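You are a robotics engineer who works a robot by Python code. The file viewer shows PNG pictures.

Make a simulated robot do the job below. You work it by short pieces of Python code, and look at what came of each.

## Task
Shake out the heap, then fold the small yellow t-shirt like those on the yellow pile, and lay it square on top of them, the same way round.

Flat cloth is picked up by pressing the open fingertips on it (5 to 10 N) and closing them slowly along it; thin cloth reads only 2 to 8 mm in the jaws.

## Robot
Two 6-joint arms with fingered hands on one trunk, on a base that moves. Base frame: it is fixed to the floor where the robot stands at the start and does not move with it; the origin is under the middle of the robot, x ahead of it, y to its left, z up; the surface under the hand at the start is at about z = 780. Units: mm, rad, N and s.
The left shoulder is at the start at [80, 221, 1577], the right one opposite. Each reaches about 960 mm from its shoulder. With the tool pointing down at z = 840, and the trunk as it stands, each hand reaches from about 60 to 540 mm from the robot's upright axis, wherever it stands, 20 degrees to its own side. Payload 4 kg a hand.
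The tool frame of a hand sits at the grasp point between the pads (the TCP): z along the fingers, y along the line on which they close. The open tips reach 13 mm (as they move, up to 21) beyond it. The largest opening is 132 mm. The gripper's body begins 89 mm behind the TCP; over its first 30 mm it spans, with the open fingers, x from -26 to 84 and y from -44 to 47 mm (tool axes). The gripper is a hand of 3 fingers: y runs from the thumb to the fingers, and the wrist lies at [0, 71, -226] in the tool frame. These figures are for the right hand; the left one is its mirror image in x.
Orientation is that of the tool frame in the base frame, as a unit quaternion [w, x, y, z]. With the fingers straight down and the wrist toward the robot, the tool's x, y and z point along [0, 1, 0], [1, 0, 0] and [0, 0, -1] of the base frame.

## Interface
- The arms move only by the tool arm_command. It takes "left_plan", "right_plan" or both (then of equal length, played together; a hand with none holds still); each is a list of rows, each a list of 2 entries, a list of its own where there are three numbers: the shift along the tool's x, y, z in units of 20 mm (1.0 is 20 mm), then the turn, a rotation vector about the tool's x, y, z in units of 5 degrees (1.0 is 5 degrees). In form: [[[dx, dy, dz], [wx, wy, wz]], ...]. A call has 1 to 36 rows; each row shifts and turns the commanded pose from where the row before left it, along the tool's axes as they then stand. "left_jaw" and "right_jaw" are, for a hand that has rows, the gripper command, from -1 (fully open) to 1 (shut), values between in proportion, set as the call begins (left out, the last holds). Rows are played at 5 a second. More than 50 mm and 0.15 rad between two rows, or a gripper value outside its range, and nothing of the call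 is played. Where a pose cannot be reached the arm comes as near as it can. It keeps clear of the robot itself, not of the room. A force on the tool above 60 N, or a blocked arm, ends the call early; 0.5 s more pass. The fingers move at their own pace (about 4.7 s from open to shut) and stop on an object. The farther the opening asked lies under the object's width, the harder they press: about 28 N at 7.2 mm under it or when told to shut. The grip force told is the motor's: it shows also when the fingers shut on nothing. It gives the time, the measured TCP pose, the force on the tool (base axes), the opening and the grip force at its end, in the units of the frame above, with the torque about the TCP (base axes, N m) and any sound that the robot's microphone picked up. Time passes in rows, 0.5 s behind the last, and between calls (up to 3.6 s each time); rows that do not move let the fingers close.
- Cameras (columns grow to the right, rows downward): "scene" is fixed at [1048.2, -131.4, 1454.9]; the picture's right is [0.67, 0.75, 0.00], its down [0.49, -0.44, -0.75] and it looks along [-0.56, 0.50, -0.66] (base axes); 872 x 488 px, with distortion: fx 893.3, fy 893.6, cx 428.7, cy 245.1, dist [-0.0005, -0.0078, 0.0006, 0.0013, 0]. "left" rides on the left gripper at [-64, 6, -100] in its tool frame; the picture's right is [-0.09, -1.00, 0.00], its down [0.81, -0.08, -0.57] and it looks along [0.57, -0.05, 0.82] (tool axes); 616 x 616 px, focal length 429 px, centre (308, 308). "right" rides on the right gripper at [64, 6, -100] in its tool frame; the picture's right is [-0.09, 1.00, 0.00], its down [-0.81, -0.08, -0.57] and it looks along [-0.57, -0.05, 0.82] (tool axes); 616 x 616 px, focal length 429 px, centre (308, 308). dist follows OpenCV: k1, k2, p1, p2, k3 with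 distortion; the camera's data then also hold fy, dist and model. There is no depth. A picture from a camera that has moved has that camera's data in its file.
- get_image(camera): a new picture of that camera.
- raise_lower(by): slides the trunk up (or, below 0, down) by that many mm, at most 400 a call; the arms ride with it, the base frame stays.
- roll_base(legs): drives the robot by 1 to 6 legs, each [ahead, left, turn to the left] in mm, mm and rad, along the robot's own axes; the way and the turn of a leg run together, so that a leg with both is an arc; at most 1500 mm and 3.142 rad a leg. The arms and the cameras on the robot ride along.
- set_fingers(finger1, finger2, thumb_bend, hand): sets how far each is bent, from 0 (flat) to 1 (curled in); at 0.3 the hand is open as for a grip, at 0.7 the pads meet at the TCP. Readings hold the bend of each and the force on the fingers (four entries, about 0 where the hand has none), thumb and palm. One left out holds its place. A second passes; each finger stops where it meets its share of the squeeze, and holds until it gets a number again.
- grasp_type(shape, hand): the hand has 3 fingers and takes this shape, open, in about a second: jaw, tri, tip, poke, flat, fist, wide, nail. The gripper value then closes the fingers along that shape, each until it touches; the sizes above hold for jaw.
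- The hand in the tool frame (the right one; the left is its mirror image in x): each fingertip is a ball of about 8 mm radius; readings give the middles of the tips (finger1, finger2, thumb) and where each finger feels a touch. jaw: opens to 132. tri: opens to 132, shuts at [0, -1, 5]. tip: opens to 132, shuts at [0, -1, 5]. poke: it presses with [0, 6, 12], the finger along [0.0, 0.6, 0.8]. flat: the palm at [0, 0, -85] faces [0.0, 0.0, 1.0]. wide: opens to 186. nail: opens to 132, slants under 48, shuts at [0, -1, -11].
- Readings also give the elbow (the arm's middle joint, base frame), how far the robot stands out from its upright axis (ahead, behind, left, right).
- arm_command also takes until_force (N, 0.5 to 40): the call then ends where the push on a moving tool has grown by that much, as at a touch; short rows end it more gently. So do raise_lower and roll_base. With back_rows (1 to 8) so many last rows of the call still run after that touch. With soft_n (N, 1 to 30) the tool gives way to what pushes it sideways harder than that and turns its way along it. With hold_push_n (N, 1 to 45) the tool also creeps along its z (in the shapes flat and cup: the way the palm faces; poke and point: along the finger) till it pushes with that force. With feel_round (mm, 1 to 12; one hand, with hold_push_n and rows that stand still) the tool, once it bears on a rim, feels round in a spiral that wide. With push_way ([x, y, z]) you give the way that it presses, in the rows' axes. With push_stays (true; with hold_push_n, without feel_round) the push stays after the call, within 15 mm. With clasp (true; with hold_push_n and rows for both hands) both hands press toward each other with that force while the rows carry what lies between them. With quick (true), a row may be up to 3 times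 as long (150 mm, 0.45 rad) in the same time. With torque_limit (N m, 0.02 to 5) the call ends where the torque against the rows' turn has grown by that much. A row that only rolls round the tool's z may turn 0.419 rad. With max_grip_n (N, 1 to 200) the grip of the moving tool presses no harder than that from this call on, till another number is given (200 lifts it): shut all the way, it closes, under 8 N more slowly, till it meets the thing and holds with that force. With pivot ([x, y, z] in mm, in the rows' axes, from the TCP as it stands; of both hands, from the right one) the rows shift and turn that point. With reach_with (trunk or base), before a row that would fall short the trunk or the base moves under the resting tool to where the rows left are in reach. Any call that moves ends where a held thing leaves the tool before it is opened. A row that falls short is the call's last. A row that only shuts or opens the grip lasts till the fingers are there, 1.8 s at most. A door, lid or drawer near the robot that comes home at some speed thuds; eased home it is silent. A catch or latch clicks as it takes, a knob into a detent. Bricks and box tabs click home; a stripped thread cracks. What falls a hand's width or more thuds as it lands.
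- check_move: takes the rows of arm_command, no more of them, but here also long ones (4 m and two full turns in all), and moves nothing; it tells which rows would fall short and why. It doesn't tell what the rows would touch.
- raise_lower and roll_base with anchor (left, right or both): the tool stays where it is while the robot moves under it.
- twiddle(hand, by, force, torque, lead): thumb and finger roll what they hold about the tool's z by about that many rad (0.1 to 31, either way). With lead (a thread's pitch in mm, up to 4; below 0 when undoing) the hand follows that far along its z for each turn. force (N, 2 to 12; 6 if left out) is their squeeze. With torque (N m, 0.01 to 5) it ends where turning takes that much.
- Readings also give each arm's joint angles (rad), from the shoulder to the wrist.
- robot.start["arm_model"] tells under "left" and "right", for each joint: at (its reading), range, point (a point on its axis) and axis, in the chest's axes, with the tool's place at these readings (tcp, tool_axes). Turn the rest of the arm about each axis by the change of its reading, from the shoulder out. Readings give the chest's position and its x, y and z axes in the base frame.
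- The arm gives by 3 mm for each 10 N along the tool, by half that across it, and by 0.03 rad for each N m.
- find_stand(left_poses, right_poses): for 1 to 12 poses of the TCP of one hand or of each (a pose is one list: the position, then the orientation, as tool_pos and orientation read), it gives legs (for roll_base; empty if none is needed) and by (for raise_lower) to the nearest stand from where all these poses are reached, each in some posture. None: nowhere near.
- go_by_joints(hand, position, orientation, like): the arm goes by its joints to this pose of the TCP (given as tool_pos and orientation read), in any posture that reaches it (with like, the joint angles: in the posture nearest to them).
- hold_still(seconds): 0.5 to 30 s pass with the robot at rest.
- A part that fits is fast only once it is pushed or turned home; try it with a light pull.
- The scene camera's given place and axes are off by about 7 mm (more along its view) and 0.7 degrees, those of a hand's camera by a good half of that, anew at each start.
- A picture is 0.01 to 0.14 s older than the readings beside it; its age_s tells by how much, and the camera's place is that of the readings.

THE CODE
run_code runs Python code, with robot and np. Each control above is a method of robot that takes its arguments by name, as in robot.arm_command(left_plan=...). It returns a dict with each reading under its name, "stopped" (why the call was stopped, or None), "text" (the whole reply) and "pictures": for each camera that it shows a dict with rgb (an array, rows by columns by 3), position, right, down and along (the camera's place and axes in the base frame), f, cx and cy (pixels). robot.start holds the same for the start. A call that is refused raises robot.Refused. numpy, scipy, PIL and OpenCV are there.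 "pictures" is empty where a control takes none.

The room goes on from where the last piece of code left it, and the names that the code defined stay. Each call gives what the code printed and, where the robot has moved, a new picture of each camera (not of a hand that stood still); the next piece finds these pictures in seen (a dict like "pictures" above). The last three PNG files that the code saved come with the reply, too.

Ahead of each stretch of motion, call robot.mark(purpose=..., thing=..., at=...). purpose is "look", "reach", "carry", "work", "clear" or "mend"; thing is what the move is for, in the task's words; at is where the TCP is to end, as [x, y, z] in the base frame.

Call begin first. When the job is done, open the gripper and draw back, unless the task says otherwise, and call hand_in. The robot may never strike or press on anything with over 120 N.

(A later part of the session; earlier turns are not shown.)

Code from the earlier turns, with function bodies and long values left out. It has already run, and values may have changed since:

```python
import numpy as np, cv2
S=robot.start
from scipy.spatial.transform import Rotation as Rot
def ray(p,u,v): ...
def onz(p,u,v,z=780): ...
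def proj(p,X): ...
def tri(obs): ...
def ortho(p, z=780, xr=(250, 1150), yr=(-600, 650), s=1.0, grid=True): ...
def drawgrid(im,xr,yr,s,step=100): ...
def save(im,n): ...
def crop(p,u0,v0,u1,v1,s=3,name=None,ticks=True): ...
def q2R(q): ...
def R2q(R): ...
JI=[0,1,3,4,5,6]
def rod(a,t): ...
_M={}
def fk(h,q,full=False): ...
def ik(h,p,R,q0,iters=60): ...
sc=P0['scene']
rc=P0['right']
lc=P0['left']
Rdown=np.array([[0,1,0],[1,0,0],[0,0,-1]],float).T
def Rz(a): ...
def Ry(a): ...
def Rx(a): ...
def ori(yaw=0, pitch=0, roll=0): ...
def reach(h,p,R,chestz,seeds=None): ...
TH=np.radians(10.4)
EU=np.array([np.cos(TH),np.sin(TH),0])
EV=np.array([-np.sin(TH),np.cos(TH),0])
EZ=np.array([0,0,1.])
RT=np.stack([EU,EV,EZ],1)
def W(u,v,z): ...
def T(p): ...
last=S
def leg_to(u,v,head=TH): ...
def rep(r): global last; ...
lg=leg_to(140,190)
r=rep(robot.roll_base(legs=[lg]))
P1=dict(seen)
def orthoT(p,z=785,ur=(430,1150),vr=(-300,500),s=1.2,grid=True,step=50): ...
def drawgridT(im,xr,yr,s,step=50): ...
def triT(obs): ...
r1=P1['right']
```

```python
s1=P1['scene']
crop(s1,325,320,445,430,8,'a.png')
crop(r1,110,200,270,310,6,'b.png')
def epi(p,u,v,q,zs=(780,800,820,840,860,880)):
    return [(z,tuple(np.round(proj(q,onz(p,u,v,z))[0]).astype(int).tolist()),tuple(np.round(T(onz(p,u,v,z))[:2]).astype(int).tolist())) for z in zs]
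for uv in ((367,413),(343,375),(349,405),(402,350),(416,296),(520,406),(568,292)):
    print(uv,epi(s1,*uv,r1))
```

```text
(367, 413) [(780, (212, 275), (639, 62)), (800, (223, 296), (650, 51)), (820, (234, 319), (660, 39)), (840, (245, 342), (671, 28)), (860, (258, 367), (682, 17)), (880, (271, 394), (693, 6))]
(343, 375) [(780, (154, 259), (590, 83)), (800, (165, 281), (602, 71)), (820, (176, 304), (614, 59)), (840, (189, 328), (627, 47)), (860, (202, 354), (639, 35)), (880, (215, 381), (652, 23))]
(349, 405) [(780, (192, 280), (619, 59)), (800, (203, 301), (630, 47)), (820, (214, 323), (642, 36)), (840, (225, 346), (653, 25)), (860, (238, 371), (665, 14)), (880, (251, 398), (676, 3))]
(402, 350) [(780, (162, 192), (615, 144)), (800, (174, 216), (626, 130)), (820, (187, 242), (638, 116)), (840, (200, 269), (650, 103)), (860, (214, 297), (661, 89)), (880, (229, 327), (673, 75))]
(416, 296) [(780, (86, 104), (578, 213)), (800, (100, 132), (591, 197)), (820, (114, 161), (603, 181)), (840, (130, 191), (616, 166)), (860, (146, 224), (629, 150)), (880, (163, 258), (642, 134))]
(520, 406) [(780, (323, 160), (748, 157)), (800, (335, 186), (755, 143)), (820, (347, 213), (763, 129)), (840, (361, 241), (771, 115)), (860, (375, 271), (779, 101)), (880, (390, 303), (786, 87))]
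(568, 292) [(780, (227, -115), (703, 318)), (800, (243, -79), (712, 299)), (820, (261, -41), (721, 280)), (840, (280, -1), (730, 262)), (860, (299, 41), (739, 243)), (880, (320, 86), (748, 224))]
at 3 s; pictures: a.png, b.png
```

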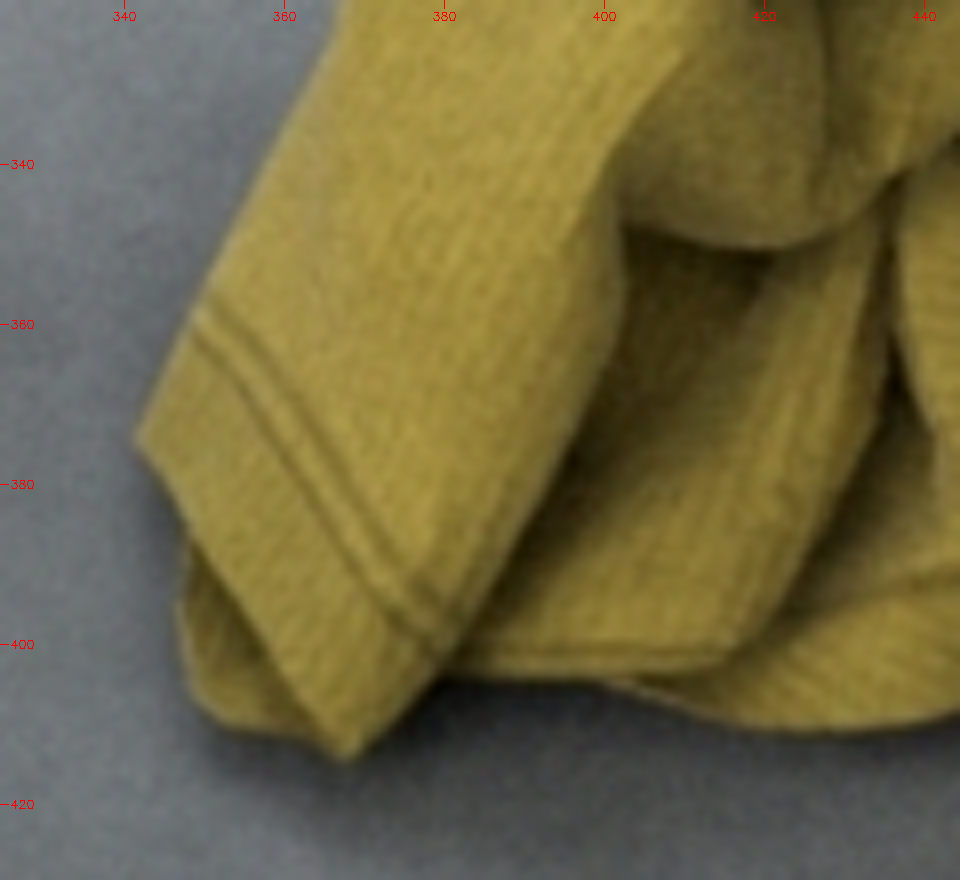

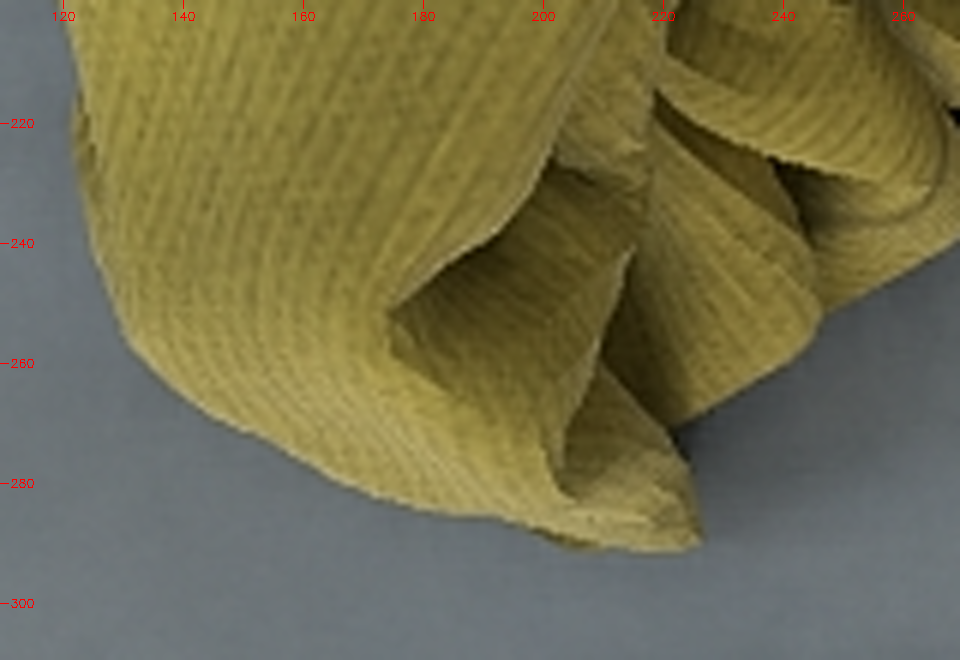

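```python
from scipy.spatial.transform import Slerp
from scipy.interpolate import PchipInterpolator
def pose(h,r=None):
    r=r or last
    return T(r[h+'_tool_pos']), RT.T@q2R(r[h+'_orientation'])
def chest(r=None,dz=0,du=0,dv=0):
    r=r or last
    A=np.array(r['chest axes']).T
    # chest axes as given (rows = axes)
    U,_,Vt=np.linalg.svd(A);A=U@Vt
    return T(r['chest position'])+np.array([du,dv,dz]), RT.T@A
def qnow(h): return np.array(last[h+'_joint angles'])[JI]
def ikT(h,p,R,q0=None,ch=None):
    c,A=ch or chest()
    return ik(h,A.T@(np.asarray(p,float)-c),A.T@R,qnow(h) if q0 is None else q0)
for h in ('left','right'):
    c,A=chest();p,R=fk(h,qnow(h));print(np.round(c+A@p,1),np.round(pose(h)[0],1))
def track(h,poses,q0=None,ch=None,verbose=True):
    q=qnow(h) if q0 is None else q0; out=[]
    for p,R in poses:
        q,e=ikT(h,p,R,q,ch); out.append((q.copy(),e))
    if verbose:
        es=[o[1] for o in out]; Q=np.array([o[0] for o in out])
        print(h,'maxerr',round(max(es),1),'bad',[i for i,e in enumerate(es) if e>2],'qend',np.round(q,2),'min',np.round(Q.min(0),2),'max',np.round(Q.max(0),2),'maxstep',np.round(np.abs(np.diff(Q,axis=0)).max(),2) if len(Q)>1 else 0)
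    return out
seedR=np.array([0,0.3,0.9,0,-1.2,2.5])
for dz in (0,-130):
  for yaw in (-90,-135,-170):
    for sd in (seedR,seedR*[1,1,1,1,1,-1]):
        q,e=ikT('right',[632,64,792],ori(yaw),sd,chest(dz=dz));print(dz,yaw,np.round(q,2),round(e,1))
for yaw in (0,-90,-135,-170):
    for pitch in (0,20,40,60,80):
        best=min([ikT('right',[660,170,1400],ori(yaw,pitch),sd) for sd in (np.array([0,0.6,1.5,0,-1.5,0]),np.array([0,0.6,1.5,0,-1.5,2.5]),np.array([0,0.6,1.5,0,-1.5,-2.5]))],key=lambda a:a[1])
        print('high',yaw,pitch,np.round(best[0],2),round(best[1],1))
```

```text
[ 858.5  410.8 1049.7] [ 862.3  411.4 1046.8]
[ 736.2  191.9 1025.2] [ 740.3  192.  1022.8]
0 -90 [-0.06  0.3   0.72  0.79 -1.12  1.24] 0.0
0 -90 [-0.01  0.71  0.22  0.93 -0.97 -3.  ] 465.0
0 -135 [-0.12  0.12  0.97  0.72 -0.64  1.99] 0.1
0 -135 [-0.08  0.27  0.88  0.69 -0.7  -3.  ] 282.2
0 -170 [-0.23  0.09  1.02 -0.1  -0.41  3.  ] 60.4
0 -170 [-0.24  0.08  1.02 -0.11 -0.41 -3.  ] 0.1
-130 -90 [-0.06  0.11  1.39  0.7  -1.48  1.58] 0.0
-130 -90 [-0.12  0.43  1.05  0.7  -1.42 -3.  ] 368.4
-130 -135 [-0.12 -0.02  1.55  0.49 -1.    2.33] 0.1
-130 -135 [-0.12  0.06  1.52  0.47 -1.04 -3.  ] 205.1
-130 -170 [-0.24 -0.05  1.58 -0.05 -0.84  3.  ] 49.3
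-130 -170 [-0.24 -0.06  1.58 -0.06 -0.83 -3.  ] 11.7
high 0 0 [-0.25  1.1   1.35  1.57 -2.01  1.77] 288.2
high 0 20 [-0.28  1.02  1.75  1.45 -2.01  1.72] 306.7
high 0 40 [-0.3   0.89  2.23  1.14 -2.01  1.44] 333.0
high 0 60 [-0.67  0.49  2.46 -0.45 -2.01  0.24] 191.5
high 0 80 [-0.71  0.23  2.45 -0.5  -2.01  0.34] 15.2
high -90 0 [-0.28  0.77  1.95  0.91 -2.01  2.61] 73.6
high -90 20 [-0.34  0.64  2.21  0.67 -2.01  2.36] 45.8
high -90 40 [-0.41  0.45  2.41  0.43 -1.95  2.08] 0.0
high -90 60 [-0.48  0.19  2.53  0.26 -1.56  1.81] 0.0
high -90 80 [-0.53 -0.07  2.52  0.2  -1.02  1.56] 0.0
high -135 0 [-0.37  0.71  2.09  0.31 -2.01  2.98] 37.0
high -135 20 [-0.44  0.54  2.33  0.12 -1.9   2.8 ] 0.0
high -135 40 [-0.53  0.31  2.48 -0.03 -1.53  2.66] 0.0
high -135 60 [-0.6   0.04  2.52 -0.15 -0.99  2.56] 0.0
high -135 80 [-0.62 -0.17  2.43 -0.31 -0.39  2.56] 0.0
high -170 0 [-0.47  0.71  2.1  -0.22 -2.01 -3.  ] 36.2
high -170 20 [-0.56  0.53  2.32 -0.38 -1.83 -3.  ] 18.2
high -170 40 [-0.66  0.29  2.45 -0.54 -1.41 -3.  ] 10.4
high -170 60 [-0.72  0.03  2.46 -0.81 -0.9  -2.84] 0.0
high -170 80 [-0.73 -0.14  2.34 -1.52 -0.52 -2.15] 0.0
at 3 s; pictures: none, as the robot has not moved
```

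```python
print('tip',triT([(s1,367,413),(r1,226,290)]))
print('2nd',triT([(s1,415,402),(r1,246,252)]))
print('collar?',triT([(s1,447,405),(r1,272,235)]),triT([(s1,520,406),(r1,333,178)]))
print('ridge',triT([(s1,402,350),(r1,203,281)]),triT([(s1,416,296),(r1,174,252)]))
for dz in (0,-60,-100,-130,-160):
  for o in ((-15,10,20),(-15,20,20),(-15,10,0),(-40,10,20)):
    q,e=ikT('right',[630,72,792],ori(*o),None,chest(dz=dz));print(dz,o,np.round(q,2),round(e,1))
```

```text
tip (array([649.9,  53.2, 795.5]), array([2.6, 2.6]))
2nd (array([675.7,  90.3, 795.7]), array([1.5, 1.5]))
collar? (array([701. , 105. , 796.9]), array([0.7, 0.7])) (array([754. , 147.3, 794.5]), array([0.7, 0.7]))
ridge (array([653.3,  97. , 848.4]), array([1.1, 1.1])) (array([644.6, 135.2, 877.7]), array([3.9, 3.9]))
0 (-15, 10, 20) [-0.01  0.56  0.21  0.49 -1.35 -0.08] 1.1
0 (-15, 20, 20) [-0.01  0.27  0.73  0.51 -1.39 -0.01] 0.0
0 (-15, 10, 0) [-0.19  0.43  0.53  0.26 -1.44  0.34] 0.1
0 (-40, 10, 20) [ 0.04  0.53  0.21  0.74 -1.34  0.14] 1.9
-60 (-15, 10, 20) [-0.01  0.27  0.92  0.48 -1.73  0.12] 0.0
-60 (-15, 20, 20) [-0.01  0.14  1.11  0.5  -1.61  0.12] 0.1
-60 (-15, 10, 0) [-0.19  0.27  1.    0.26 -1.73  0.42] 0.2
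-60 (-40, 10, 20) [ 0.04  0.25  0.92  0.73 -1.67  0.43] 0.0
-100 (-15, 10, 20) [-0.01  0.22  1.13  0.5  -1.87  0.19] 0.0
-100 (-15, 20, 20) [-0.01  0.09  1.3   0.51 -1.73  0.18] 0.2
-100 (-15, 10, 0) [-0.19  0.22  1.18  0.27 -1.87  0.46] 0.0
-100 (-40, 10, 20) [ 0.04  0.19  1.13  0.74 -1.78  0.53] 0.0
-130 (-15, 10, 20) [-0.01  0.19  1.26  0.52 -1.95  0.24] 0.0
-130 (-15, 20, 20) [-0.01  0.07  1.41  0.52 -1.81  0.23] 0.0
-130 (-15, 10, 0) [-0.19  0.2   1.3   0.28 -1.96  0.48] 0.0
-130 (-40, 10, 20) [ 0.04  0.16  1.26  0.76 -1.85  0.6 ] 0.0
-160 (-15, 10, 20) [-0.01  0.17  1.37  0.54 -2.01  0.29] 8.8
-160 (-15, 20, 20) [-0.01  0.06  1.51  0.53 -1.89  0.28] 0.0
-160 (-15, 10, 0) [-0.19  0.19  1.41  0.29 -2.01  0.51] 12.5
-160 (-40, 10, 20) [ 0.04  0.14  1.38  0.78 -1.92  0.67] 0.0
at 3 s; pictures: none, as the robot has not moved
```

```python
def jaw(o): return float(np.clip(1-2*o/132,-1,1))
def dense(wps,smooth=True,N=60):
    P=np.array([w[0] for w in wps],float);Rs=Rot.from_matrix(np.array([w[1] for w in wps]))
    k=np.arange(len(wps));t=np.linspace(0,k[-1],N*(len(wps)-1)+1)
    if smooth and len(wps)>2: PP=PchipInterpolator(k,P,axis=0)(t)
    else: PP=np.stack([np.interp(t,k,P[:,i]) for i in range(3)],1)
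    return PP,Slerp(k,Rs)(t)
def plan(paths,step=42,rstep=0.125,smooth=True,ease=True,n=None,start=None):
    # paths: hand -> list of (pos,R) waypoints (same count for both); returns hand -> poses per row (with start)
    D={h:dense([(start or {}).get(h,pose(h))]+list(w),smooth) for h,w in paths.items()}
    ds=None
    for h,(P,R) in D.items():
        a=np.maximum(np.linalg.norm(np.diff(P,axis=0),axis=1)/step,(R[1:]*R[:-1].inv()).magnitude()/rstep)
        ds=a if ds is None else np.maximum(ds,a)
    s=np.r_[0,np.cumsum(ds+1e-9)];L=s[-1]
    m=max(1,int(np.ceil(L)))
    if n: w=np.ones(n)
    else: w=np.ones(m+(1 if ease and m>=3 else 0))
    if ease and len(w)>=4: w[0]=w[-1]=0.5
    ss=np.r_[0,np.cumsum(w)]/w.sum()*L
    out={}
    for h,(P,R) in D.items():
        idx=np.clip(np.interp(ss,s,np.arange(len(s))),0,len(s)-1)
        PP=np.stack([np.interp(idx,np.arange(len(s)),P[:,i]) for i in range(3)],1)
        RR=Slerp(np.arange(len(s)),R)(idx).as_matrix()
        out[h]=list(zip(PP,RR))
    return out
def rows(poses):
    o=[]
    for (p0,R0),(p1,R1) in zip(poses[:-1],poses[1:]):
        o.append([[float(x) for x in R0.T@(np.array(p1)-p0)/20],[float(x) for x in Rot.from_matrix(R0.T@R1).as_rotvec()/np.radians(5)]])
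    return o
ZERO=[[0.,0.,0.],[0.,0.,0.]]
def check(pl):
    for h in pl: track(h,pl[h])
    kw={h+'_plan':rows(pl[h])[:36] for h in pl}
    print(len(next(iter(pl.values())))-1,'rows;',robot.check_move(**kw)['text'][:700])
def run(pl,jaws={},still=0,**kw):
    a={h+'_plan':rows(pl[h])+[ZERO]*still for h in pl}
    for h,o in jaws.items(): a[h+'_jaw']=jaw(o)
    r=rep(robot.arm_command(**a,**kw))
    for h in pl:
        p,R=pose(h);print(h,'off',np.round(p-pl[h][-1][0],1),round(np.degrees(Rot.from_matrix(R@pl[h][-1][1].T).magnitude()),1),'deg')
    return r
def mark(purpose,thing,p): robot.mark(purpose=purpose,thing=thing,at=[float(round(x,1)) for x in W(*p)])
Rg=ori(-15,13,20); G=np.array([630,73,797.])
pre=G-105*Rg[:,2]
pl=plan({'right':[(pre,Rg)]});check(pl)
mark('reach','heap',pre)
run(pl,{'right':78});
```

```text
right maxerr 21.1 bad [1, 2, 3, 4] qend [ 0.07  0.11  1.28  0.47 -1.89  0.13] min [-0.36  0.11  0.43  0.25 -2.01  0.13] max [ 0.07  0.89  1.28  0.47 -1.89  0.39] maxstep 0.25
7 rows; right hand would fall short: row 1, 2, 3, 4, 5, 6, 7 (row 1: joint 5 at its end (1 is at the shoulder); short by 18.0 mm and 0.035 rad; another posture of the arm reaches the last pose; with reach_with the robot looks for a place from which the rows are in reach)
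right fingertips at the last pose, as now bent (base frame): [[662.0, 148.0, 903.0], [660.0, 126.0, 894.0], [515.0, 158.0, 882.0]]
t 3.5 stopped None
left uvz [ 862.4  411.9 1046.1] F [0.4, 0.2, -0.2] open 132.0 grip 0.0 q [ 0.    0.64  0.99  0.   -1.83  0.  ]
right uvz [ 740.1  190.7 1020.4] F [-0.8, 0.1, 0.2] open 88.8 grip 0.0 q [-0.36  0.84  0.52  0.25 -2.02  0.39]
base uv [134. 187.] head 0.26 chest z 1576.6
right off [133.7 152.7 127.3] 29.4 deg
at 4 s; pictures: scene, right
```

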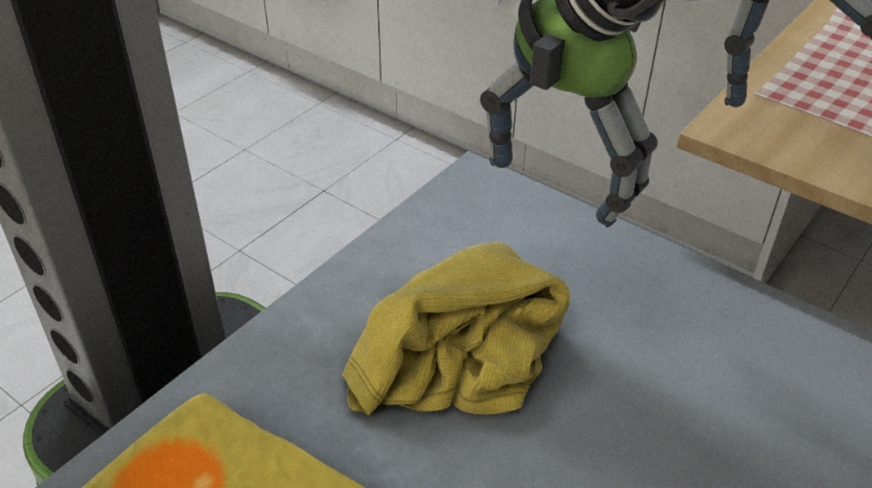

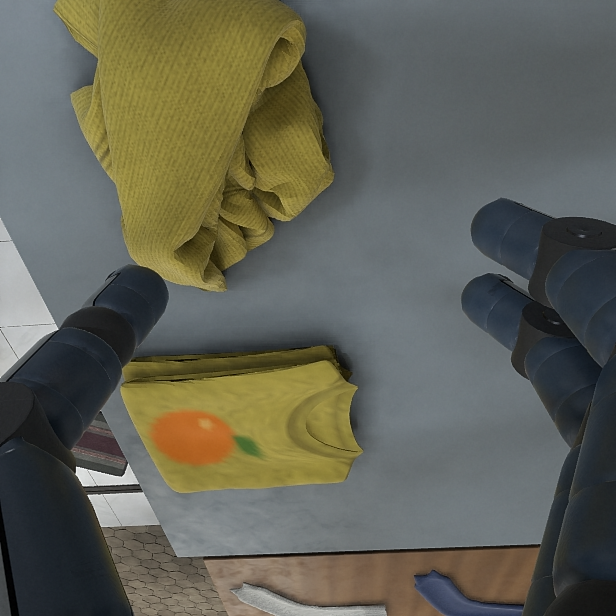

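```python
print(last['text'][:600])
def check(pl,tol=2.5):
    ok=True
    for h in pl:
        o=track(h,pl[h])
    kw={h+'_plan':rows(pl[h])[:36] for h in pl}
    tx=robot.check_move(**kw)['text']
    print(len(next(iter(pl.values())))-1,'rows;',tx[:500])
    return 'fall short' not in tx
pl=plan({'right':[([715,150,985],ori(-4,14,3)),(pre,Rg)]})
if check(pl): run(pl,{'right':78})
```

```text
t: 3.5
left_tool_pos: [773.9, 560.8, 1046.1]
left_orientation: [0.158, 0.619, 0.746, 0.189]
left_contact_force: [0.4, 0.2, -0.2]
left_ft_torque: [-0.03, 0.02, 0.0]
left_opening: 132.0
left_gripper_force: 0.0
left_shape: jaw
left_bend: [0.3, 0.3, 0.3]
left_finger forces: [0.0, 0.1, 0.0, 0.1, 0.1, 0.0]
left_fingertips: [[-12.3, 74.2, 4.3], [12.5, 74.1, 5.8], [-0.3, -74.3, 3.6]]
left_joint angles: [0.0, 0.639, 0.0, 0.991, 0.0, -1.827, 0.0]
left_elbow: [387.0, 488.0, 1298.0]
right_tool_pos: [693.5, 321.2, 1020.4]
right_orientation: [-0.001, 0.639, 0.769, -0.001]
right_contact_force: [-0.8, 0.1, 0.
right maxerr 4.6 bad [1, 2] qend [ 0.07  0.11  1.28  0.47 -1.89  0.12] min [-0.36  0.11  0.42  0.25 -2.01  0.12] max [ 0.07  0.89  1.29  0.47 -1.89  0.42] maxstep 0.3
8 rows; right hand would fall short: row 1, 2, 3, 4, 5, 6, 7, 8 (row 1: joint 5 at its end (1 is at the shoulder); short by 4.0 mm and 0.052 rad; another posture of the arm reaches the last pose; with reach_with the robot looks for a place from which the rows are in reach)
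right fingertips at the last pose, as now bent (base frame): [[635.0, 153.0, 899.0], [633.0, 131.0, 890.0], [541.0, 155.0, 884.0]]
at 4 s; pictures: scene, right
```

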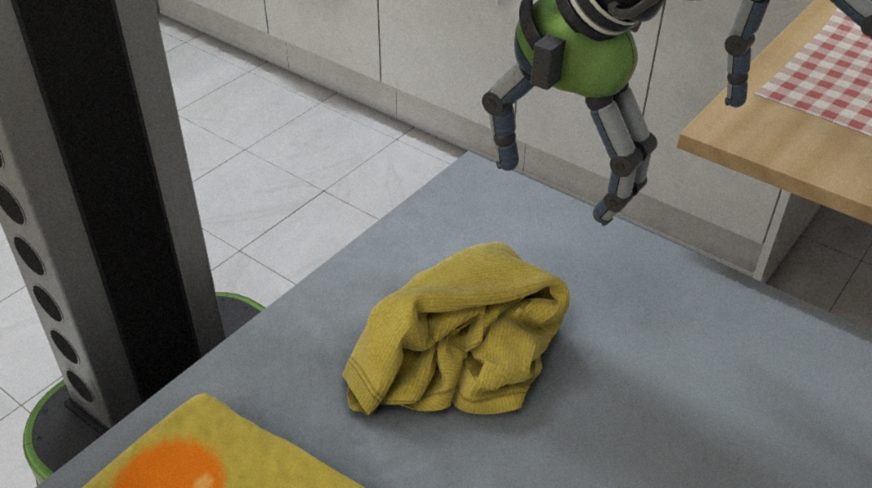

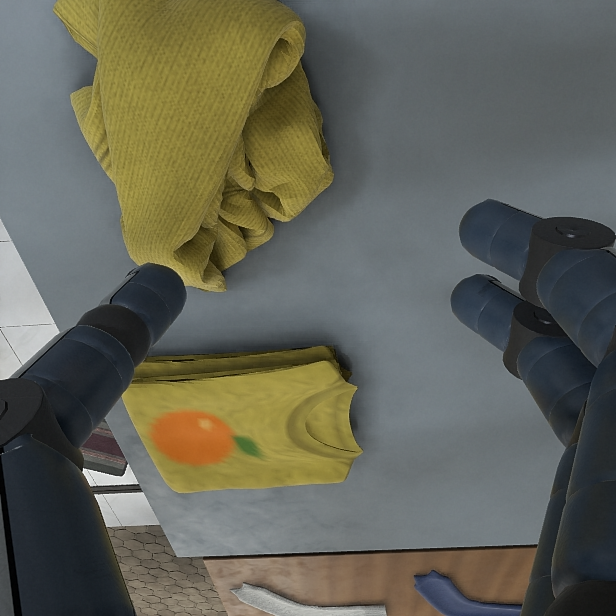

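```python
def fkT(h,q,ch=None):
    c,A=ch or chest();p,R=fk(h,q);return c+A@p,A@R
def jpath(h,p,R,n=6,bump=None,seed=None):
    q0=qnow(h);q1,e=ikT(h,p,R,seed)
    if e>2: print('IK fail',e)
    p0,R0=pose(h);pm,Rm=fkT(h,q0);dp=p0-pm;dR=Rot.from_matrix(R0@Rm.T).as_rotvec()
    w=[]
    for t in np.linspace(0,1,n+1)[1:]:
        q=q0+(q1-q0)*t+(0 if bump is None else np.array(bump)*np.sin(np.pi*t))
        pp,RR=fkT(h,q);w.append((pp+dp*(1-t),Rot.from_rotvec(dR*(1-t)).as_matrix()@RR))
    w[-1]=(np.array(p,float),R)
    return w
w=jpath('right',pre,Rg,bump=[0,0,0,0,0.12,0]);print(np.round([a[0] for a in w]))
pl=plan({'right':w})
if check(pl): run(pl,{'right':78})
```

```text
[[743. 163. 983.]
 [737. 133. 952.]
 [720. 104. 928.]
 [691.  76. 910.]
 [652.  54. 898.]
 [606.  38. 893.]]
right maxerr 0.2 bad [] qend [ 0.07  0.11  1.28  0.47 -1.89  0.12] min [-0.36  0.11  0.42  0.25 -1.97  0.12] max [ 0.07  0.89  1.28  0.47 -1.82  0.37] maxstep 0.14
8 rows; every row is in reach
right fingertips at the last pose, as now bent (base frame): [[635.0, 153.0, 899.0], [633.0, 131.0, 889.0], [542.0, 155.0, 884.0]]
t 5.9 stopped None
left uvz [ 863.1  411.5 1045.9] F [0.0, 0.0, -0.1] open 132.0 grip 0.0 q [ 0.    0.64  0.98  0.   -1.82  0.  ]
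right uvz [605.3  38.6 893.4] F [1.5, 0.7, 1.0] open 79.5 grip 0.0 q [ 0.07  0.09  1.3   0.47 -1.89  0.13]
base uv [134. 187.] head 0.26 chest z 1576.6
right off [-1.1  0.6  0.3] 0.1 deg
at 6 s; pictures: scene, right
```

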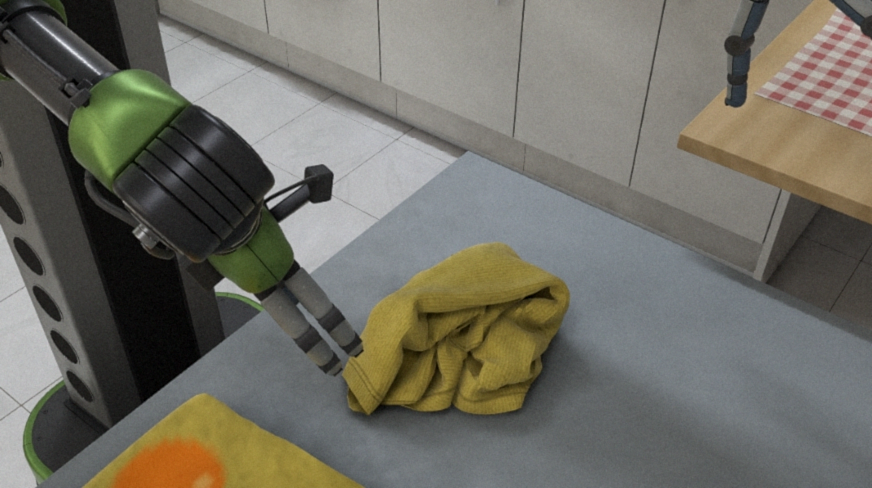

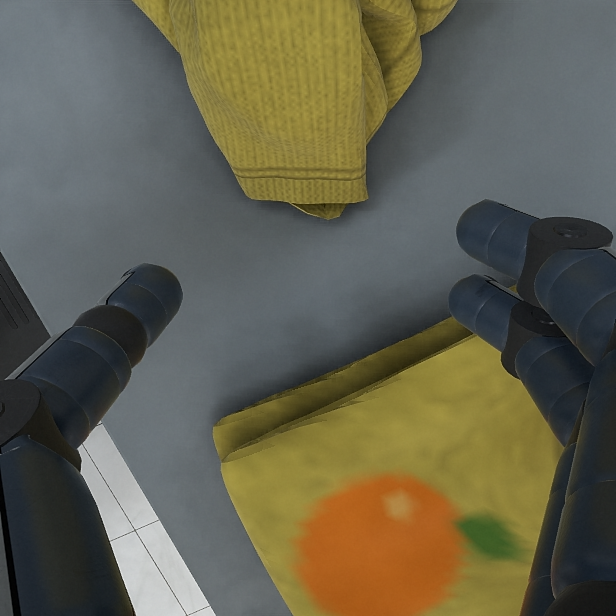

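```python
P2=dict(seen);r2=P2['right']
print('tip',triT([(s1,367,413),(r2,367,201),(r1,226,290)]))
print('near end',triT([(s1,342,374),(r2,247,198)]))
print('stitch L',triT([(s1,349,357),(r2,233,170)]),'stitch R',triT([(s1,381,398),(r2,367,170)]))
print('under',triT([(s1,351,409),(r2,335,219)]))
print('2nd',triT([(s1,415,402),(r2,419,40)]))
print('pile nearL',triT([(rc,178,37),(r1,123,386),(r2,222,463)]),triT([(r1,124,364),(r2,214,428)]))
print('highlight',triT([(rc,317,108),(r1,205,423),(r2,398,505)]))
crop(r2,160,0,470,240,3.2,'a.png');
```

```text
tip (array([650.1,  52.1, 795.7]), array([2.6, 1.7, 2.9]))
near end (array([597. ,  74.8, 794.3]), array([0.2, 0.2]))
stitch L (array([596.7,  87. , 807.7]), array([0.6, 0.6])) stitch R (array([653.2,  64.8, 809.8]), array([1.3, 1.3]))
under (array([632.2,  48.4, 794.8]), array([0.4, 0.4]))
2nd (array([685.3,  92.4, 813.3]), array([12.1, 12.1]))
pile nearL (array([532.7, -37. , 815.4]), array([0.7, 0.5, 0.7])) (array([530.5, -25.5, 795.9]), array([0.2, 0.2]))
highlight (array([603.4, -97.6, 817.2]), array([0.8, 0.8, 0.4]))
at 6 s; pictures: a.png
```

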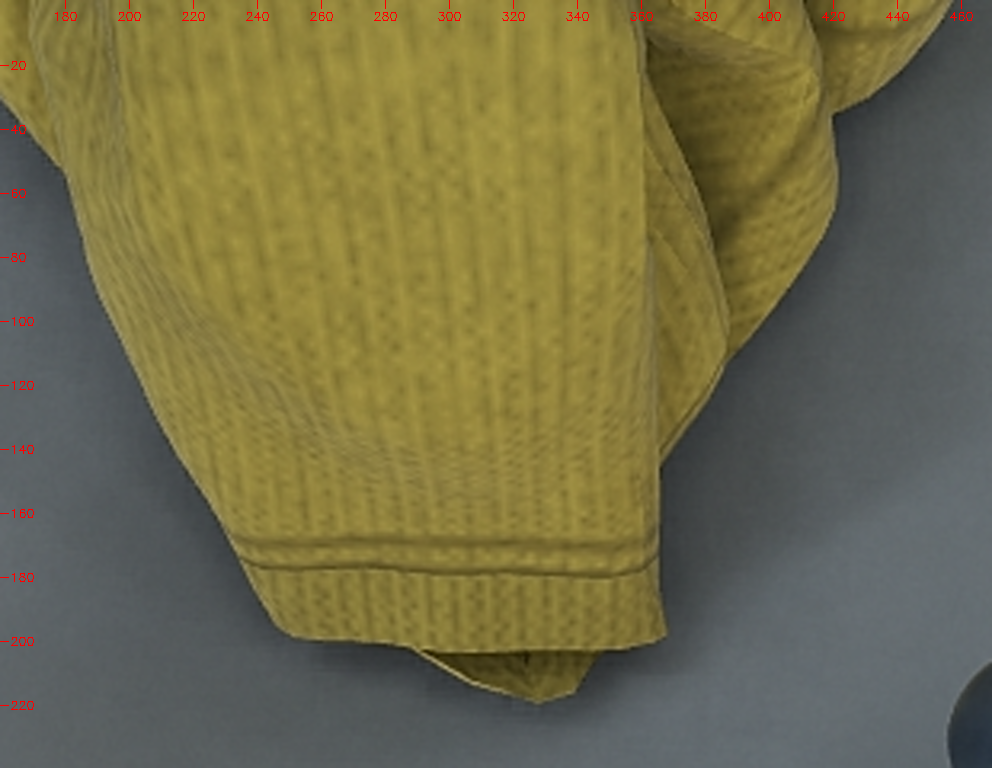

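```python
G=np.array([627,73,802.])
pl=plan({'right':[(G,Rg)]},step=30)
if check(pl):
    mark('reach','heap',G)
    run(pl)
    r=rep(robot.arm_command(right_plan=[ZERO]*10,right_jaw=1.0))
    print(r['right_finger forces'],r['right_fingertips'])
```

```text
right maxerr 0.1 bad [] qend [-0.02  0.35  0.64  0.49 -1.5   0.01] min [-0.02  0.11  0.64  0.47 -1.89  0.01] max [ 0.07  0.35  1.28  0.49 -1.5   0.13] maxstep 0.19
5 rows; every row is in reach
right fingertips at the last pose, as now bent (base frame): [[650.0, 191.0, 807.0], [648.0, 169.0, 798.0], [555.0, 193.0, 794.0]]
t 7.6 stopped None
left uvz [ 862.4  411.4 1046.4] F [-0.2, 0.2, -0.2] open 132.0 grip 0.1 q [ 0.    0.64  0.99  0.   -1.83  0.  ]
right uvz [626.1  73.3 802.3] F [1.1, 0.3, 1.4] open 79.5 grip 0.0 q [-0.02  0.32  0.7   0.49 -1.52  0.02]
base uv [134. 187.] head 0.26 chest z 1576.6
right off [-0.9  0.3  0.3] 0.1 deg
t 13.8 stopped None
left uvz [ 862.6  411.4 1046.2] F [-0.3, 0.3, -0.1] open 132.0 grip 0.1 q [ 0.    0.64  0.99  0.   -1.82  0.  ]
right uvz [625.7  72.4 802.6] F [0.7, 0.9, 0.7] open 0.0 grip 27.7 q [-0.01  0.31  0.7   0.48 -1.52  0.02]
base uv [134. 187.] head 0.26 chest z 1576.6
[0.0, 0.0, 0.0, 0.0, 0.1, 0.0] [[11.6, 6.1, 5.6], [-11.1, 7.2, 6.0], [0.1, -10.8, 4.6]]
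at 14 s; pictures: scene, right
```

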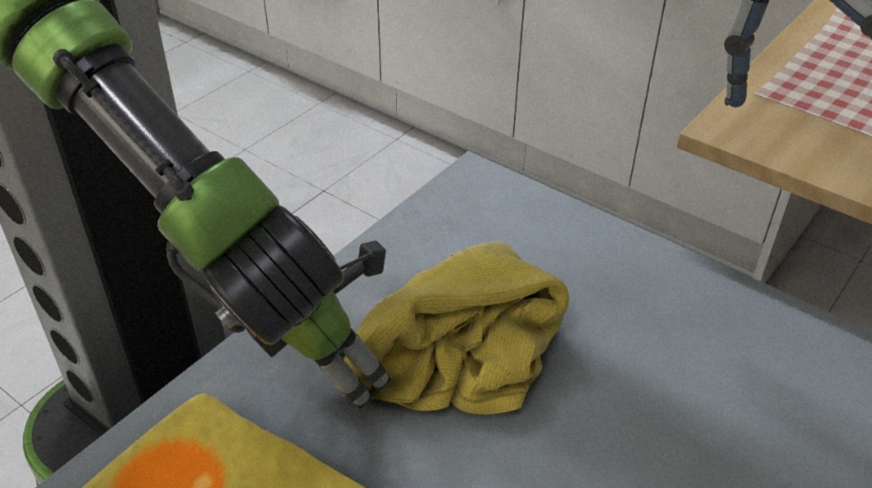

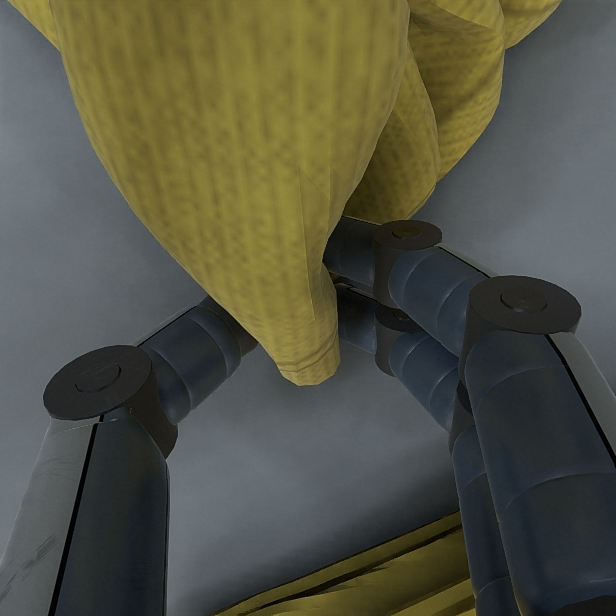

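```python
p1=np.array([632,110,930.]);R1=ori(-30,18,15)
pl=plan({'right':[([627,80,850],ori(-18,14,19)),(p1,R1)]},step=30)
if check(pl):
    mark('work','heap',p1)
    r=run(pl)
    print(r['right_finger forces'],r['right_fingertips'])
```

```text
right maxerr 0.1 bad [] qend [-0.12  0.08  1.42  0.62 -1.75  0.58] min [-0.12  0.08  0.66  0.49 -1.75  0.02] max [-0.01  0.34  1.42  0.62 -1.5   0.58] maxstep 0.19
6 rows; every row is in reach
right fingertips at the last pose, as now bent (base frame): [[613.0, 232.0, 930.0], [606.0, 211.0, 921.0], [593.0, 228.0, 924.0]]
t 15.5 stopped None
left uvz [ 862.6  411.7 1046.2] F [0.0, 0.2, 0.0] open 132.0 grip 0.1 q [ 0.    0.64  0.98  0.   -1.82  0.  ]
right uvz [631.5 110.  930.5] F [0.7, 0.3, -0.1] open 0.0 grip 28.5 q [-0.11  0.07  1.44  0.62 -1.75  0.58]
base uv [134. 187.] head 0.26 chest z 1576.6
right off [-0.5  0.   0.5] 0.2 deg
[0.0, 0.1, 0.0, 0.0, 0.0, 0.0] [[11.6, 6.1, 5.6], [-11.1, 7.2, 6.0], [0.1, -10.8, 4.6]]
at 16 s; pictures: scene, right
```

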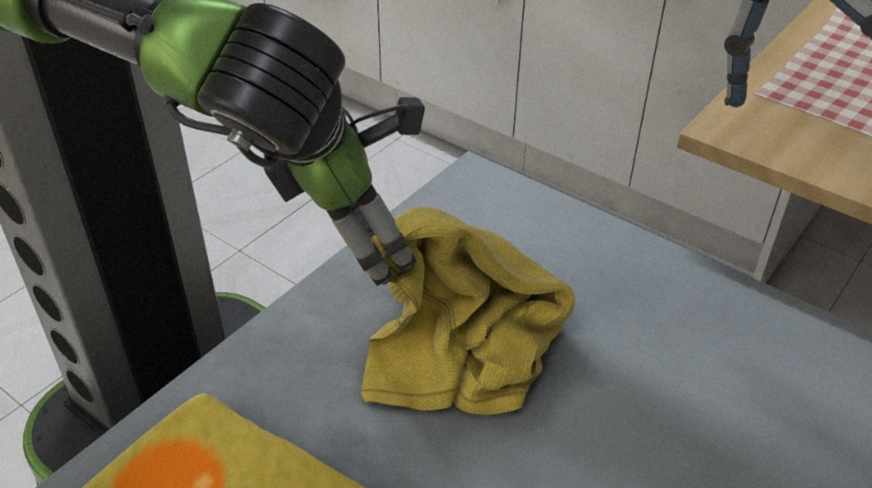

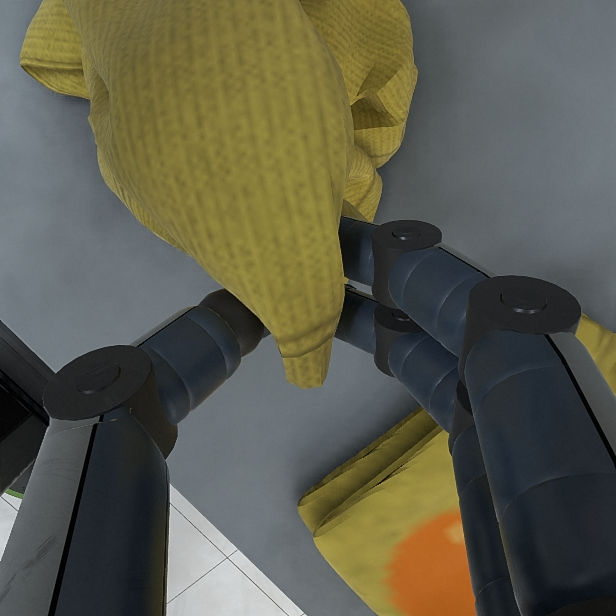

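```python
def margin(h,q):
    m=_M[h]['rng'];return float(np.min(np.minimum(q-m[:,0],m[:,1]-q)))
res=[]
for yaw in range(-150,151,30):
  for pitch in (20,40,60,80):
    for roll in (-20,0,20,40):
        R=Rz(roll)@Ry(-pitch)@Rz(yaw)@Rdown
        for sd in (np.array([-0.3,0.4,2.2,0.3,-1.7,-np.radians(yaw)]),):
            q,e=ikT('right',[680,150,1410],R,sd)
            if e<1 and margin('right',q)>0.08: res.append((round(R[2,0],2),yaw,pitch,roll,np.round(q,2)))
res.sort(key=lambda a:a[0])
for a in res[:45]: print(a)
```

```text
(np.float64(-0.98), 90, 80, -20, array([-0.86,  0.34,  2.01, -1.72, -1.91, -0.9 ]))
(np.float64(-0.98), 90, 80, 0, array([-0.8 ,  0.17,  2.27, -1.44, -1.63, -0.98]))
(np.float64(-0.98), 90, 80, 20, array([-0.64,  0.03,  2.45, -1.02, -1.34, -1.12]))
(np.float64(-0.87), 90, 60, 0, array([-0.75,  0.37,  2.26, -1.33, -1.89, -1.39]))
(np.float64(-0.87), 90, 60, 20, array([-0.61,  0.28,  2.44, -0.93, -1.73, -1.56]))
(np.float64(-0.85), 60, 80, 0, array([-0.77,  0.24,  2.31, -1.2 , -1.89, -0.65]))
(np.float64(-0.85), 60, 80, 20, array([-0.6 ,  0.13,  2.48, -0.8 , -1.68, -0.84]))
(np.float64(-0.85), 120, 80, -20, array([-0.86,  0.26,  2.01, -1.87, -1.64, -1.25]))
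(np.float64(-0.85), 120, 80, 0, array([-0.8 ,  0.08,  2.26, -1.59, -1.32, -1.26]))
(np.float64(-0.85), 120, 80, 20, array([-0.61, -0.07,  2.42, -1.17, -0.95, -1.37]))
(np.float64(-0.85), 120, 80, 40, array([-0.32, -0.11,  2.47, -0.38, -0.63, -1.82]))
(np.float64(-0.75), 120, 60, -20, array([-0.83,  0.4 ,  2.07, -1.67, -1.78, -1.62]))
(np.float64(-0.75), 120, 60, 0, array([-0.77,  0.26,  2.31, -1.34, -1.55, -1.73]))
(np.float64(-0.75), 120, 60, 20, array([-0.6 ,  0.16,  2.47, -0.87, -1.34, -1.9 ]))
(np.float64(-0.56), 120, 40, 0, array([-0.69,  0.48,  2.24, -1.2 , -1.84, -2.08]))
(np.float64(-0.56), 120, 40, 20, array([-0.57,  0.42,  2.39, -0.8 , -1.73, -2.24]))
(np.float64(-0.56), 120, 40, 40, array([-0.38,  0.39,  2.44, -0.31, -1.67, -2.4 ]))
(np.float64(-0.49), 150, 80, -20, array([-0.85,  0.16,  2.06, -1.91, -1.31, -1.6 ]))
(np.float64(-0.49), 150, 80, 0, array([-0.75, -0.02,  2.28, -1.65, -0.96, -1.56]))
(np.float64(-0.49), 150, 80, 20, array([-0.52, -0.15,  2.41, -1.21, -0.52, -1.66]))
(np.float64(-0.49), 150, 80, 40, array([-0.22, -0.15,  2.41,  0.38, -0.28, -2.89]))
(np.float64(-0.43), 150, 60, -20, array([-0.83,  0.3 ,  2.15, -1.59, -1.46, -2.  ]))
(np.float64(-0.43), 150, 60, 0, array([-0.74,  0.15,  2.37, -1.2 , -1.21, -2.12]))
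(np.float64(-0.32), 150, 40, -20, array([-0.76,  0.49,  2.14, -1.35, -1.71, -2.29]))
(np.float64(-0.32), 150, 40, 0, array([-0.67,  0.39,  2.34, -0.97, -1.57, -2.46]))
(np.float64(-0.32), 150, 40, 20, array([-0.5 ,  0.33,  2.46, -0.48, -1.49, -2.64]))
(np.float64(-0.32), 150, 40, 40, array([-0.28,  0.33,  2.47,  0.08, -1.46, -2.83]))
(np.float64(-0.17), 150, 20, 0, array([-0.58,  0.61,  2.19, -0.84, -1.92, -2.64]))
(np.float64(-0.17), 150, 20, 20, array([-0.48,  0.58,  2.28, -0.46, -1.88, -2.79]))
(np.float64(0.17), -150, 20, 20, array([-0.28,  0.57,  2.29,  0.4 , -1.88,  2.81]))
(np.float64(0.17), -150, 20, 40, array([-0.17,  0.6 ,  2.21,  0.79, -1.91,  2.66]))
(np.float64(0.32), -150, 40, 0, array([-0.49,  0.33,  2.46, -0.15, -1.46,  2.86]))
(np.float64(0.32), -150, 40, 20, array([-0.27,  0.33,  2.47,  0.4 , -1.49,  2.67]))
(np.float64(0.32), -150, 40, 40, array([-0.09,  0.38,  2.36,  0.9 , -1.56,  2.49]))
(np.float64(0.43), -150, 60, 40, array([-0.03,  0.14,  2.4 ,  1.13, -1.17,  2.14]))
(np.float64(0.49), -150, 80, 20, array([-0.26, -0.15,  2.41,  1.1 , -0.46,  1.72]))
(np.float64(0.49), -150, 80, 40, array([-0.02, -0.04,  2.3 ,  1.61, -0.9 ,  1.56]))
(np.float64(0.49), -30, 80, -20, array([-0.71,  0.28,  2.36, -0.46, -1.89,  1.03]))
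(np.float64(0.56), -120, 40, -20, array([-0.57,  0.42,  2.38, -0.26, -1.63,  2.59]))
(np.float64(0.56), -120, 40, 0, array([-0.39,  0.39,  2.44,  0.24, -1.67,  2.42]))
(np.float64(0.56), -120, 40, 20, array([-0.2 ,  0.41,  2.4 ,  0.73, -1.72,  2.26]))
(np.float64(0.56), -120, 40, 40, array([-0.06,  0.47,  2.26,  1.15, -1.82,  2.1 ]))
(np.float64(0.64), -90, 40, -20, array([-0.49,  0.5 ,  2.35,  0.06, -1.91,  2.2 ]))
(np.float64(0.75), -120, 60, -20, array([-0.68,  0.19,  2.42, -0.47, -1.2 ,  2.52]))
(np.float64(0.75), -120, 60, 40, array([ 0.01,  0.25,  2.34,  1.28, -1.52,  1.75]))
at 16 s; pictures: none, as the robot has not moved
```

```python
print('cabinet',np.round(T(onz(sc,300,80,0))),np.round(T(onz(sc,700,265,0))))
def ori2(yaw,pitch,az): return Rz(az)@Ry(-pitch)@Rz(yaw)@Rdown
for o in ((0,90,0),(0,85,0),(-20,80,0),(-30,75,0),(-45,70,0),(-45,70,15),(-60,60,10),(0,90,20),(30,85,10)):
    q,e=ikT('right',[740,200,1410],ori2(*o),np.array([-0.5,0.3,2.2,-0.2,-1.8,0.5]));print(o,np.round(q,2),round(e,1))
Rh=ori2(-25,82,5);ph=np.array([740,200,1410.])
w=jpath('right',ph,Rh,n=8,seed=np.array([-0.5,0.3,2.2,-0.2,-1.8,0.5]));print(np.round([a[0] for a in w]))
pl=plan({'right':w});check(pl)
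```

```text
cabinet [-799. 1355.    0.] [ 554. 1328.    0.]
(0, 90, 0) [-0.66  0.29  2.21 -0.5  -1.73  0.38] 0.1
(0, 85, 0) [-0.65  0.35  2.2  -0.46 -1.85  0.36] 0.0
(-20, 80, 0) [-0.58  0.37  2.24 -0.18 -1.86  0.65] 0.0
(-30, 75, 0) [-0.54  0.4   2.24 -0.04 -1.9   0.82] 0.1
(-45, 70, 0) [-0.5   0.41  2.25  0.13 -1.85  1.08] 0.1
(-45, 70, 15) [-0.36  0.41  2.25  0.43 -1.91  0.89] 0.0
(-60, 60, 10) [-0.37  0.48  2.22  0.49 -1.91  1.28] 0.0
(0, 90, 20) [-0.46  0.23  2.3  -0.09 -1.67  0.06] 0.0
(30, 85, 10) [-0.65  0.32  2.21 -0.68 -1.8  -0.21] 0.0
[[ 670.  120.  977.]
 [ 703.  133. 1029.]
 [ 730.  147. 1086.]
 [ 749.  162. 1148.]
 [ 760.  176. 1213.]
 [ 761.  188. 1279.]
 [ 755.  196. 1345.]
 [ 740.  200. 1410.]]
right maxerr 0.0 bad [] qend [-0.53  0.32  2.27 -0.05 -1.78  0.64] min [-0.53  0.08  1.42 -0.05 -1.78  0.58] max [-0.11  0.32  2.27  0.62 -1.75  0.64] maxstep 0.07
14 rows; every row is in reach
right fingertips at the last pose, as now bent (base frame): [[698.0, 340.0, 1419.0], [703.0, 319.0, 1410.0], [695.0, 336.0, 1399.0]]
at 16 s; pictures: scene
```

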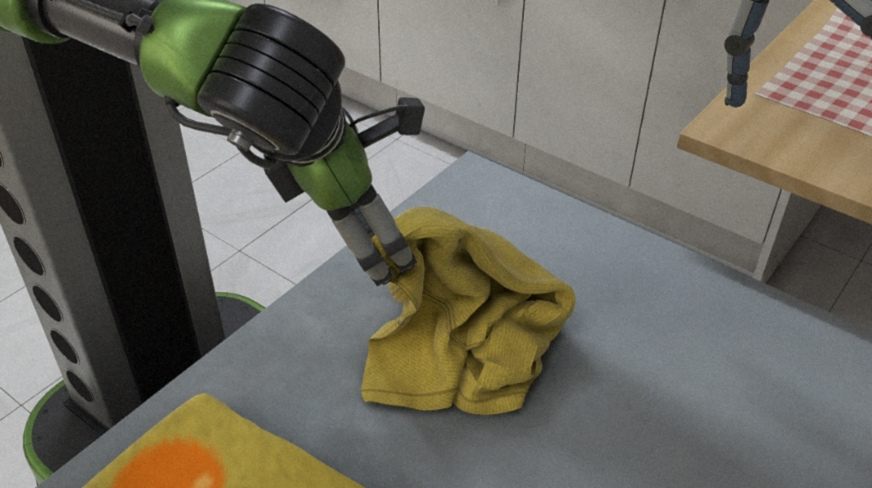

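```python
def camdir(h,R): return R@np.array([0.57 if h=='left' else -0.57,-0.05,0.82])
def campos(h,p,R): return np.array(p)+R@np.array([-64 if h=='left' else 64,6,-100])
for o in ((0,75,-55),(45,65,-40),(90,60,-35),(90,45,-35),(-90,55,-40),(0,80,-70)):
    R=ori2(*o);p=np.array([570,420,1120.])
    q,e=ikT('left',p,R,np.array([0.5,0.1,1.8,0.8,-1.5,-np.radians(o[0])]));d=camdir('left',R);c=campos('left',p,R);t=np.array([740,200,1100])-c
    print(o,np.round(q,2),round(e,1),np.round(d,2),round(np.degrees(np.arccos(d@t/np.linalg.norm(t)))))
```

```text
(0, 75, -55) [ 0.62 -0.21  2.02  0.63 -1.77 -1.44] 0.0 [ 0.91 -0.31 -0.26] 25
(45, 65, -40) [ 0.59 -0.21  2.06  0.77 -2.01 -0.47] 24.1 [ 0.66 -0.08 -0.74] 43
(90, 60, -35) [ 0.65 -0.22  1.99  1.23 -2.01  0.37] 19.9 [ 0.32 -0.28 -0.9 ] 44
(90, 45, -35) [ 0.54 -0.16  2.08  1.1  -2.01  0.64] 38.0 [ 0.12 -0.14 -0.98] 55
(-90, 55, -40) [ 0.48 -0.49  2.28  0.51 -0.77  3.  ] 161.1 [ 0.8 -0.6 -0. ] 11
(0, 80, -70) [ 0.63 -0.07  1.84  0.71 -1.9  -1.66] 0.0 [ 0.81 -0.56 -0.19] 14
at 16 s; pictures: none, as the robot has not moved
```

```python
Rl=ori2(0,76,-58);plft=np.array([570,430,1120.])
wl=jpath('left',plft,Rl,n=8,seed=np.array([0.62,-0.21,2.02,0.63,-1.77,-1.44]));print(np.round([a[0] for a in wl]))
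pl=plan({'right':w,'left':wl})
if check(pl) and min(a[0][2] for a in wl)>1000:
    mark('work','heap',ph)
    r=run(pl,still=3)
```

```text
[[ 837.  426. 1033.]
 [ 808.  437. 1028.]
 [ 774.  445. 1030.]
 [ 738.  449. 1039.]
 [ 698.  450. 1053.]
 [ 656.  447. 1072.]
 [ 613.  440. 1095.]
 [ 570.  430. 1120.]]
right maxerr 0.0 bad [] qend [-0.53  0.32  2.27 -0.05 -1.78  0.64] min [-0.53  0.08  1.42 -0.05 -1.78  0.58] max [-0.11  0.32  2.27  0.62 -1.75  0.64] maxstep 0.07
left maxerr 0.2 bad [] qend [ 0.65 -0.17  1.97  0.65 -1.82 -1.51] min [ 0.   -0.17  0.94  0.   -1.82 -1.51] max [ 0.65  0.66  1.97  0.65 -1.8  -0.  ] maxstep 0.12
14 rows; every row is in reach
left fingertips at the last pose, as now bent (base frame): [[488.0, 500.0, 1191.0], [506.0, 517.0, 1191.0], [472.0, 536.0, 1047.0]]
right fingertips at the last pose, as now bent (base frame): [[698.0, 340.0, 1419.0], [703.0, 319.0, 1410.0], [695.0, 336.0, 1399.0]]
t 20.2 stopped None
left uvz [ 569.   429.8 1120.8] F [0.2, 0.4, -1.4] open 132.0 grip 0.0 q [ 0.66 -0.18  1.99  0.65 -1.82 -1.51]
right uvz [ 741.2  199.7 1409.3] F [-0.7, -0.9, 0.9] open 0.0 grip 28.1 q [-0.53  0.31  2.28 -0.04 -1.78  0.64]
base uv [134. 187.] head 0.26 chest z 1576.6
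right off [ 1.2 -0.3 -0.7] 0.1 deg
left off [-1.  -0.2  0.8] 0.1 deg
at 20 s; pictures: scene, right, left
```

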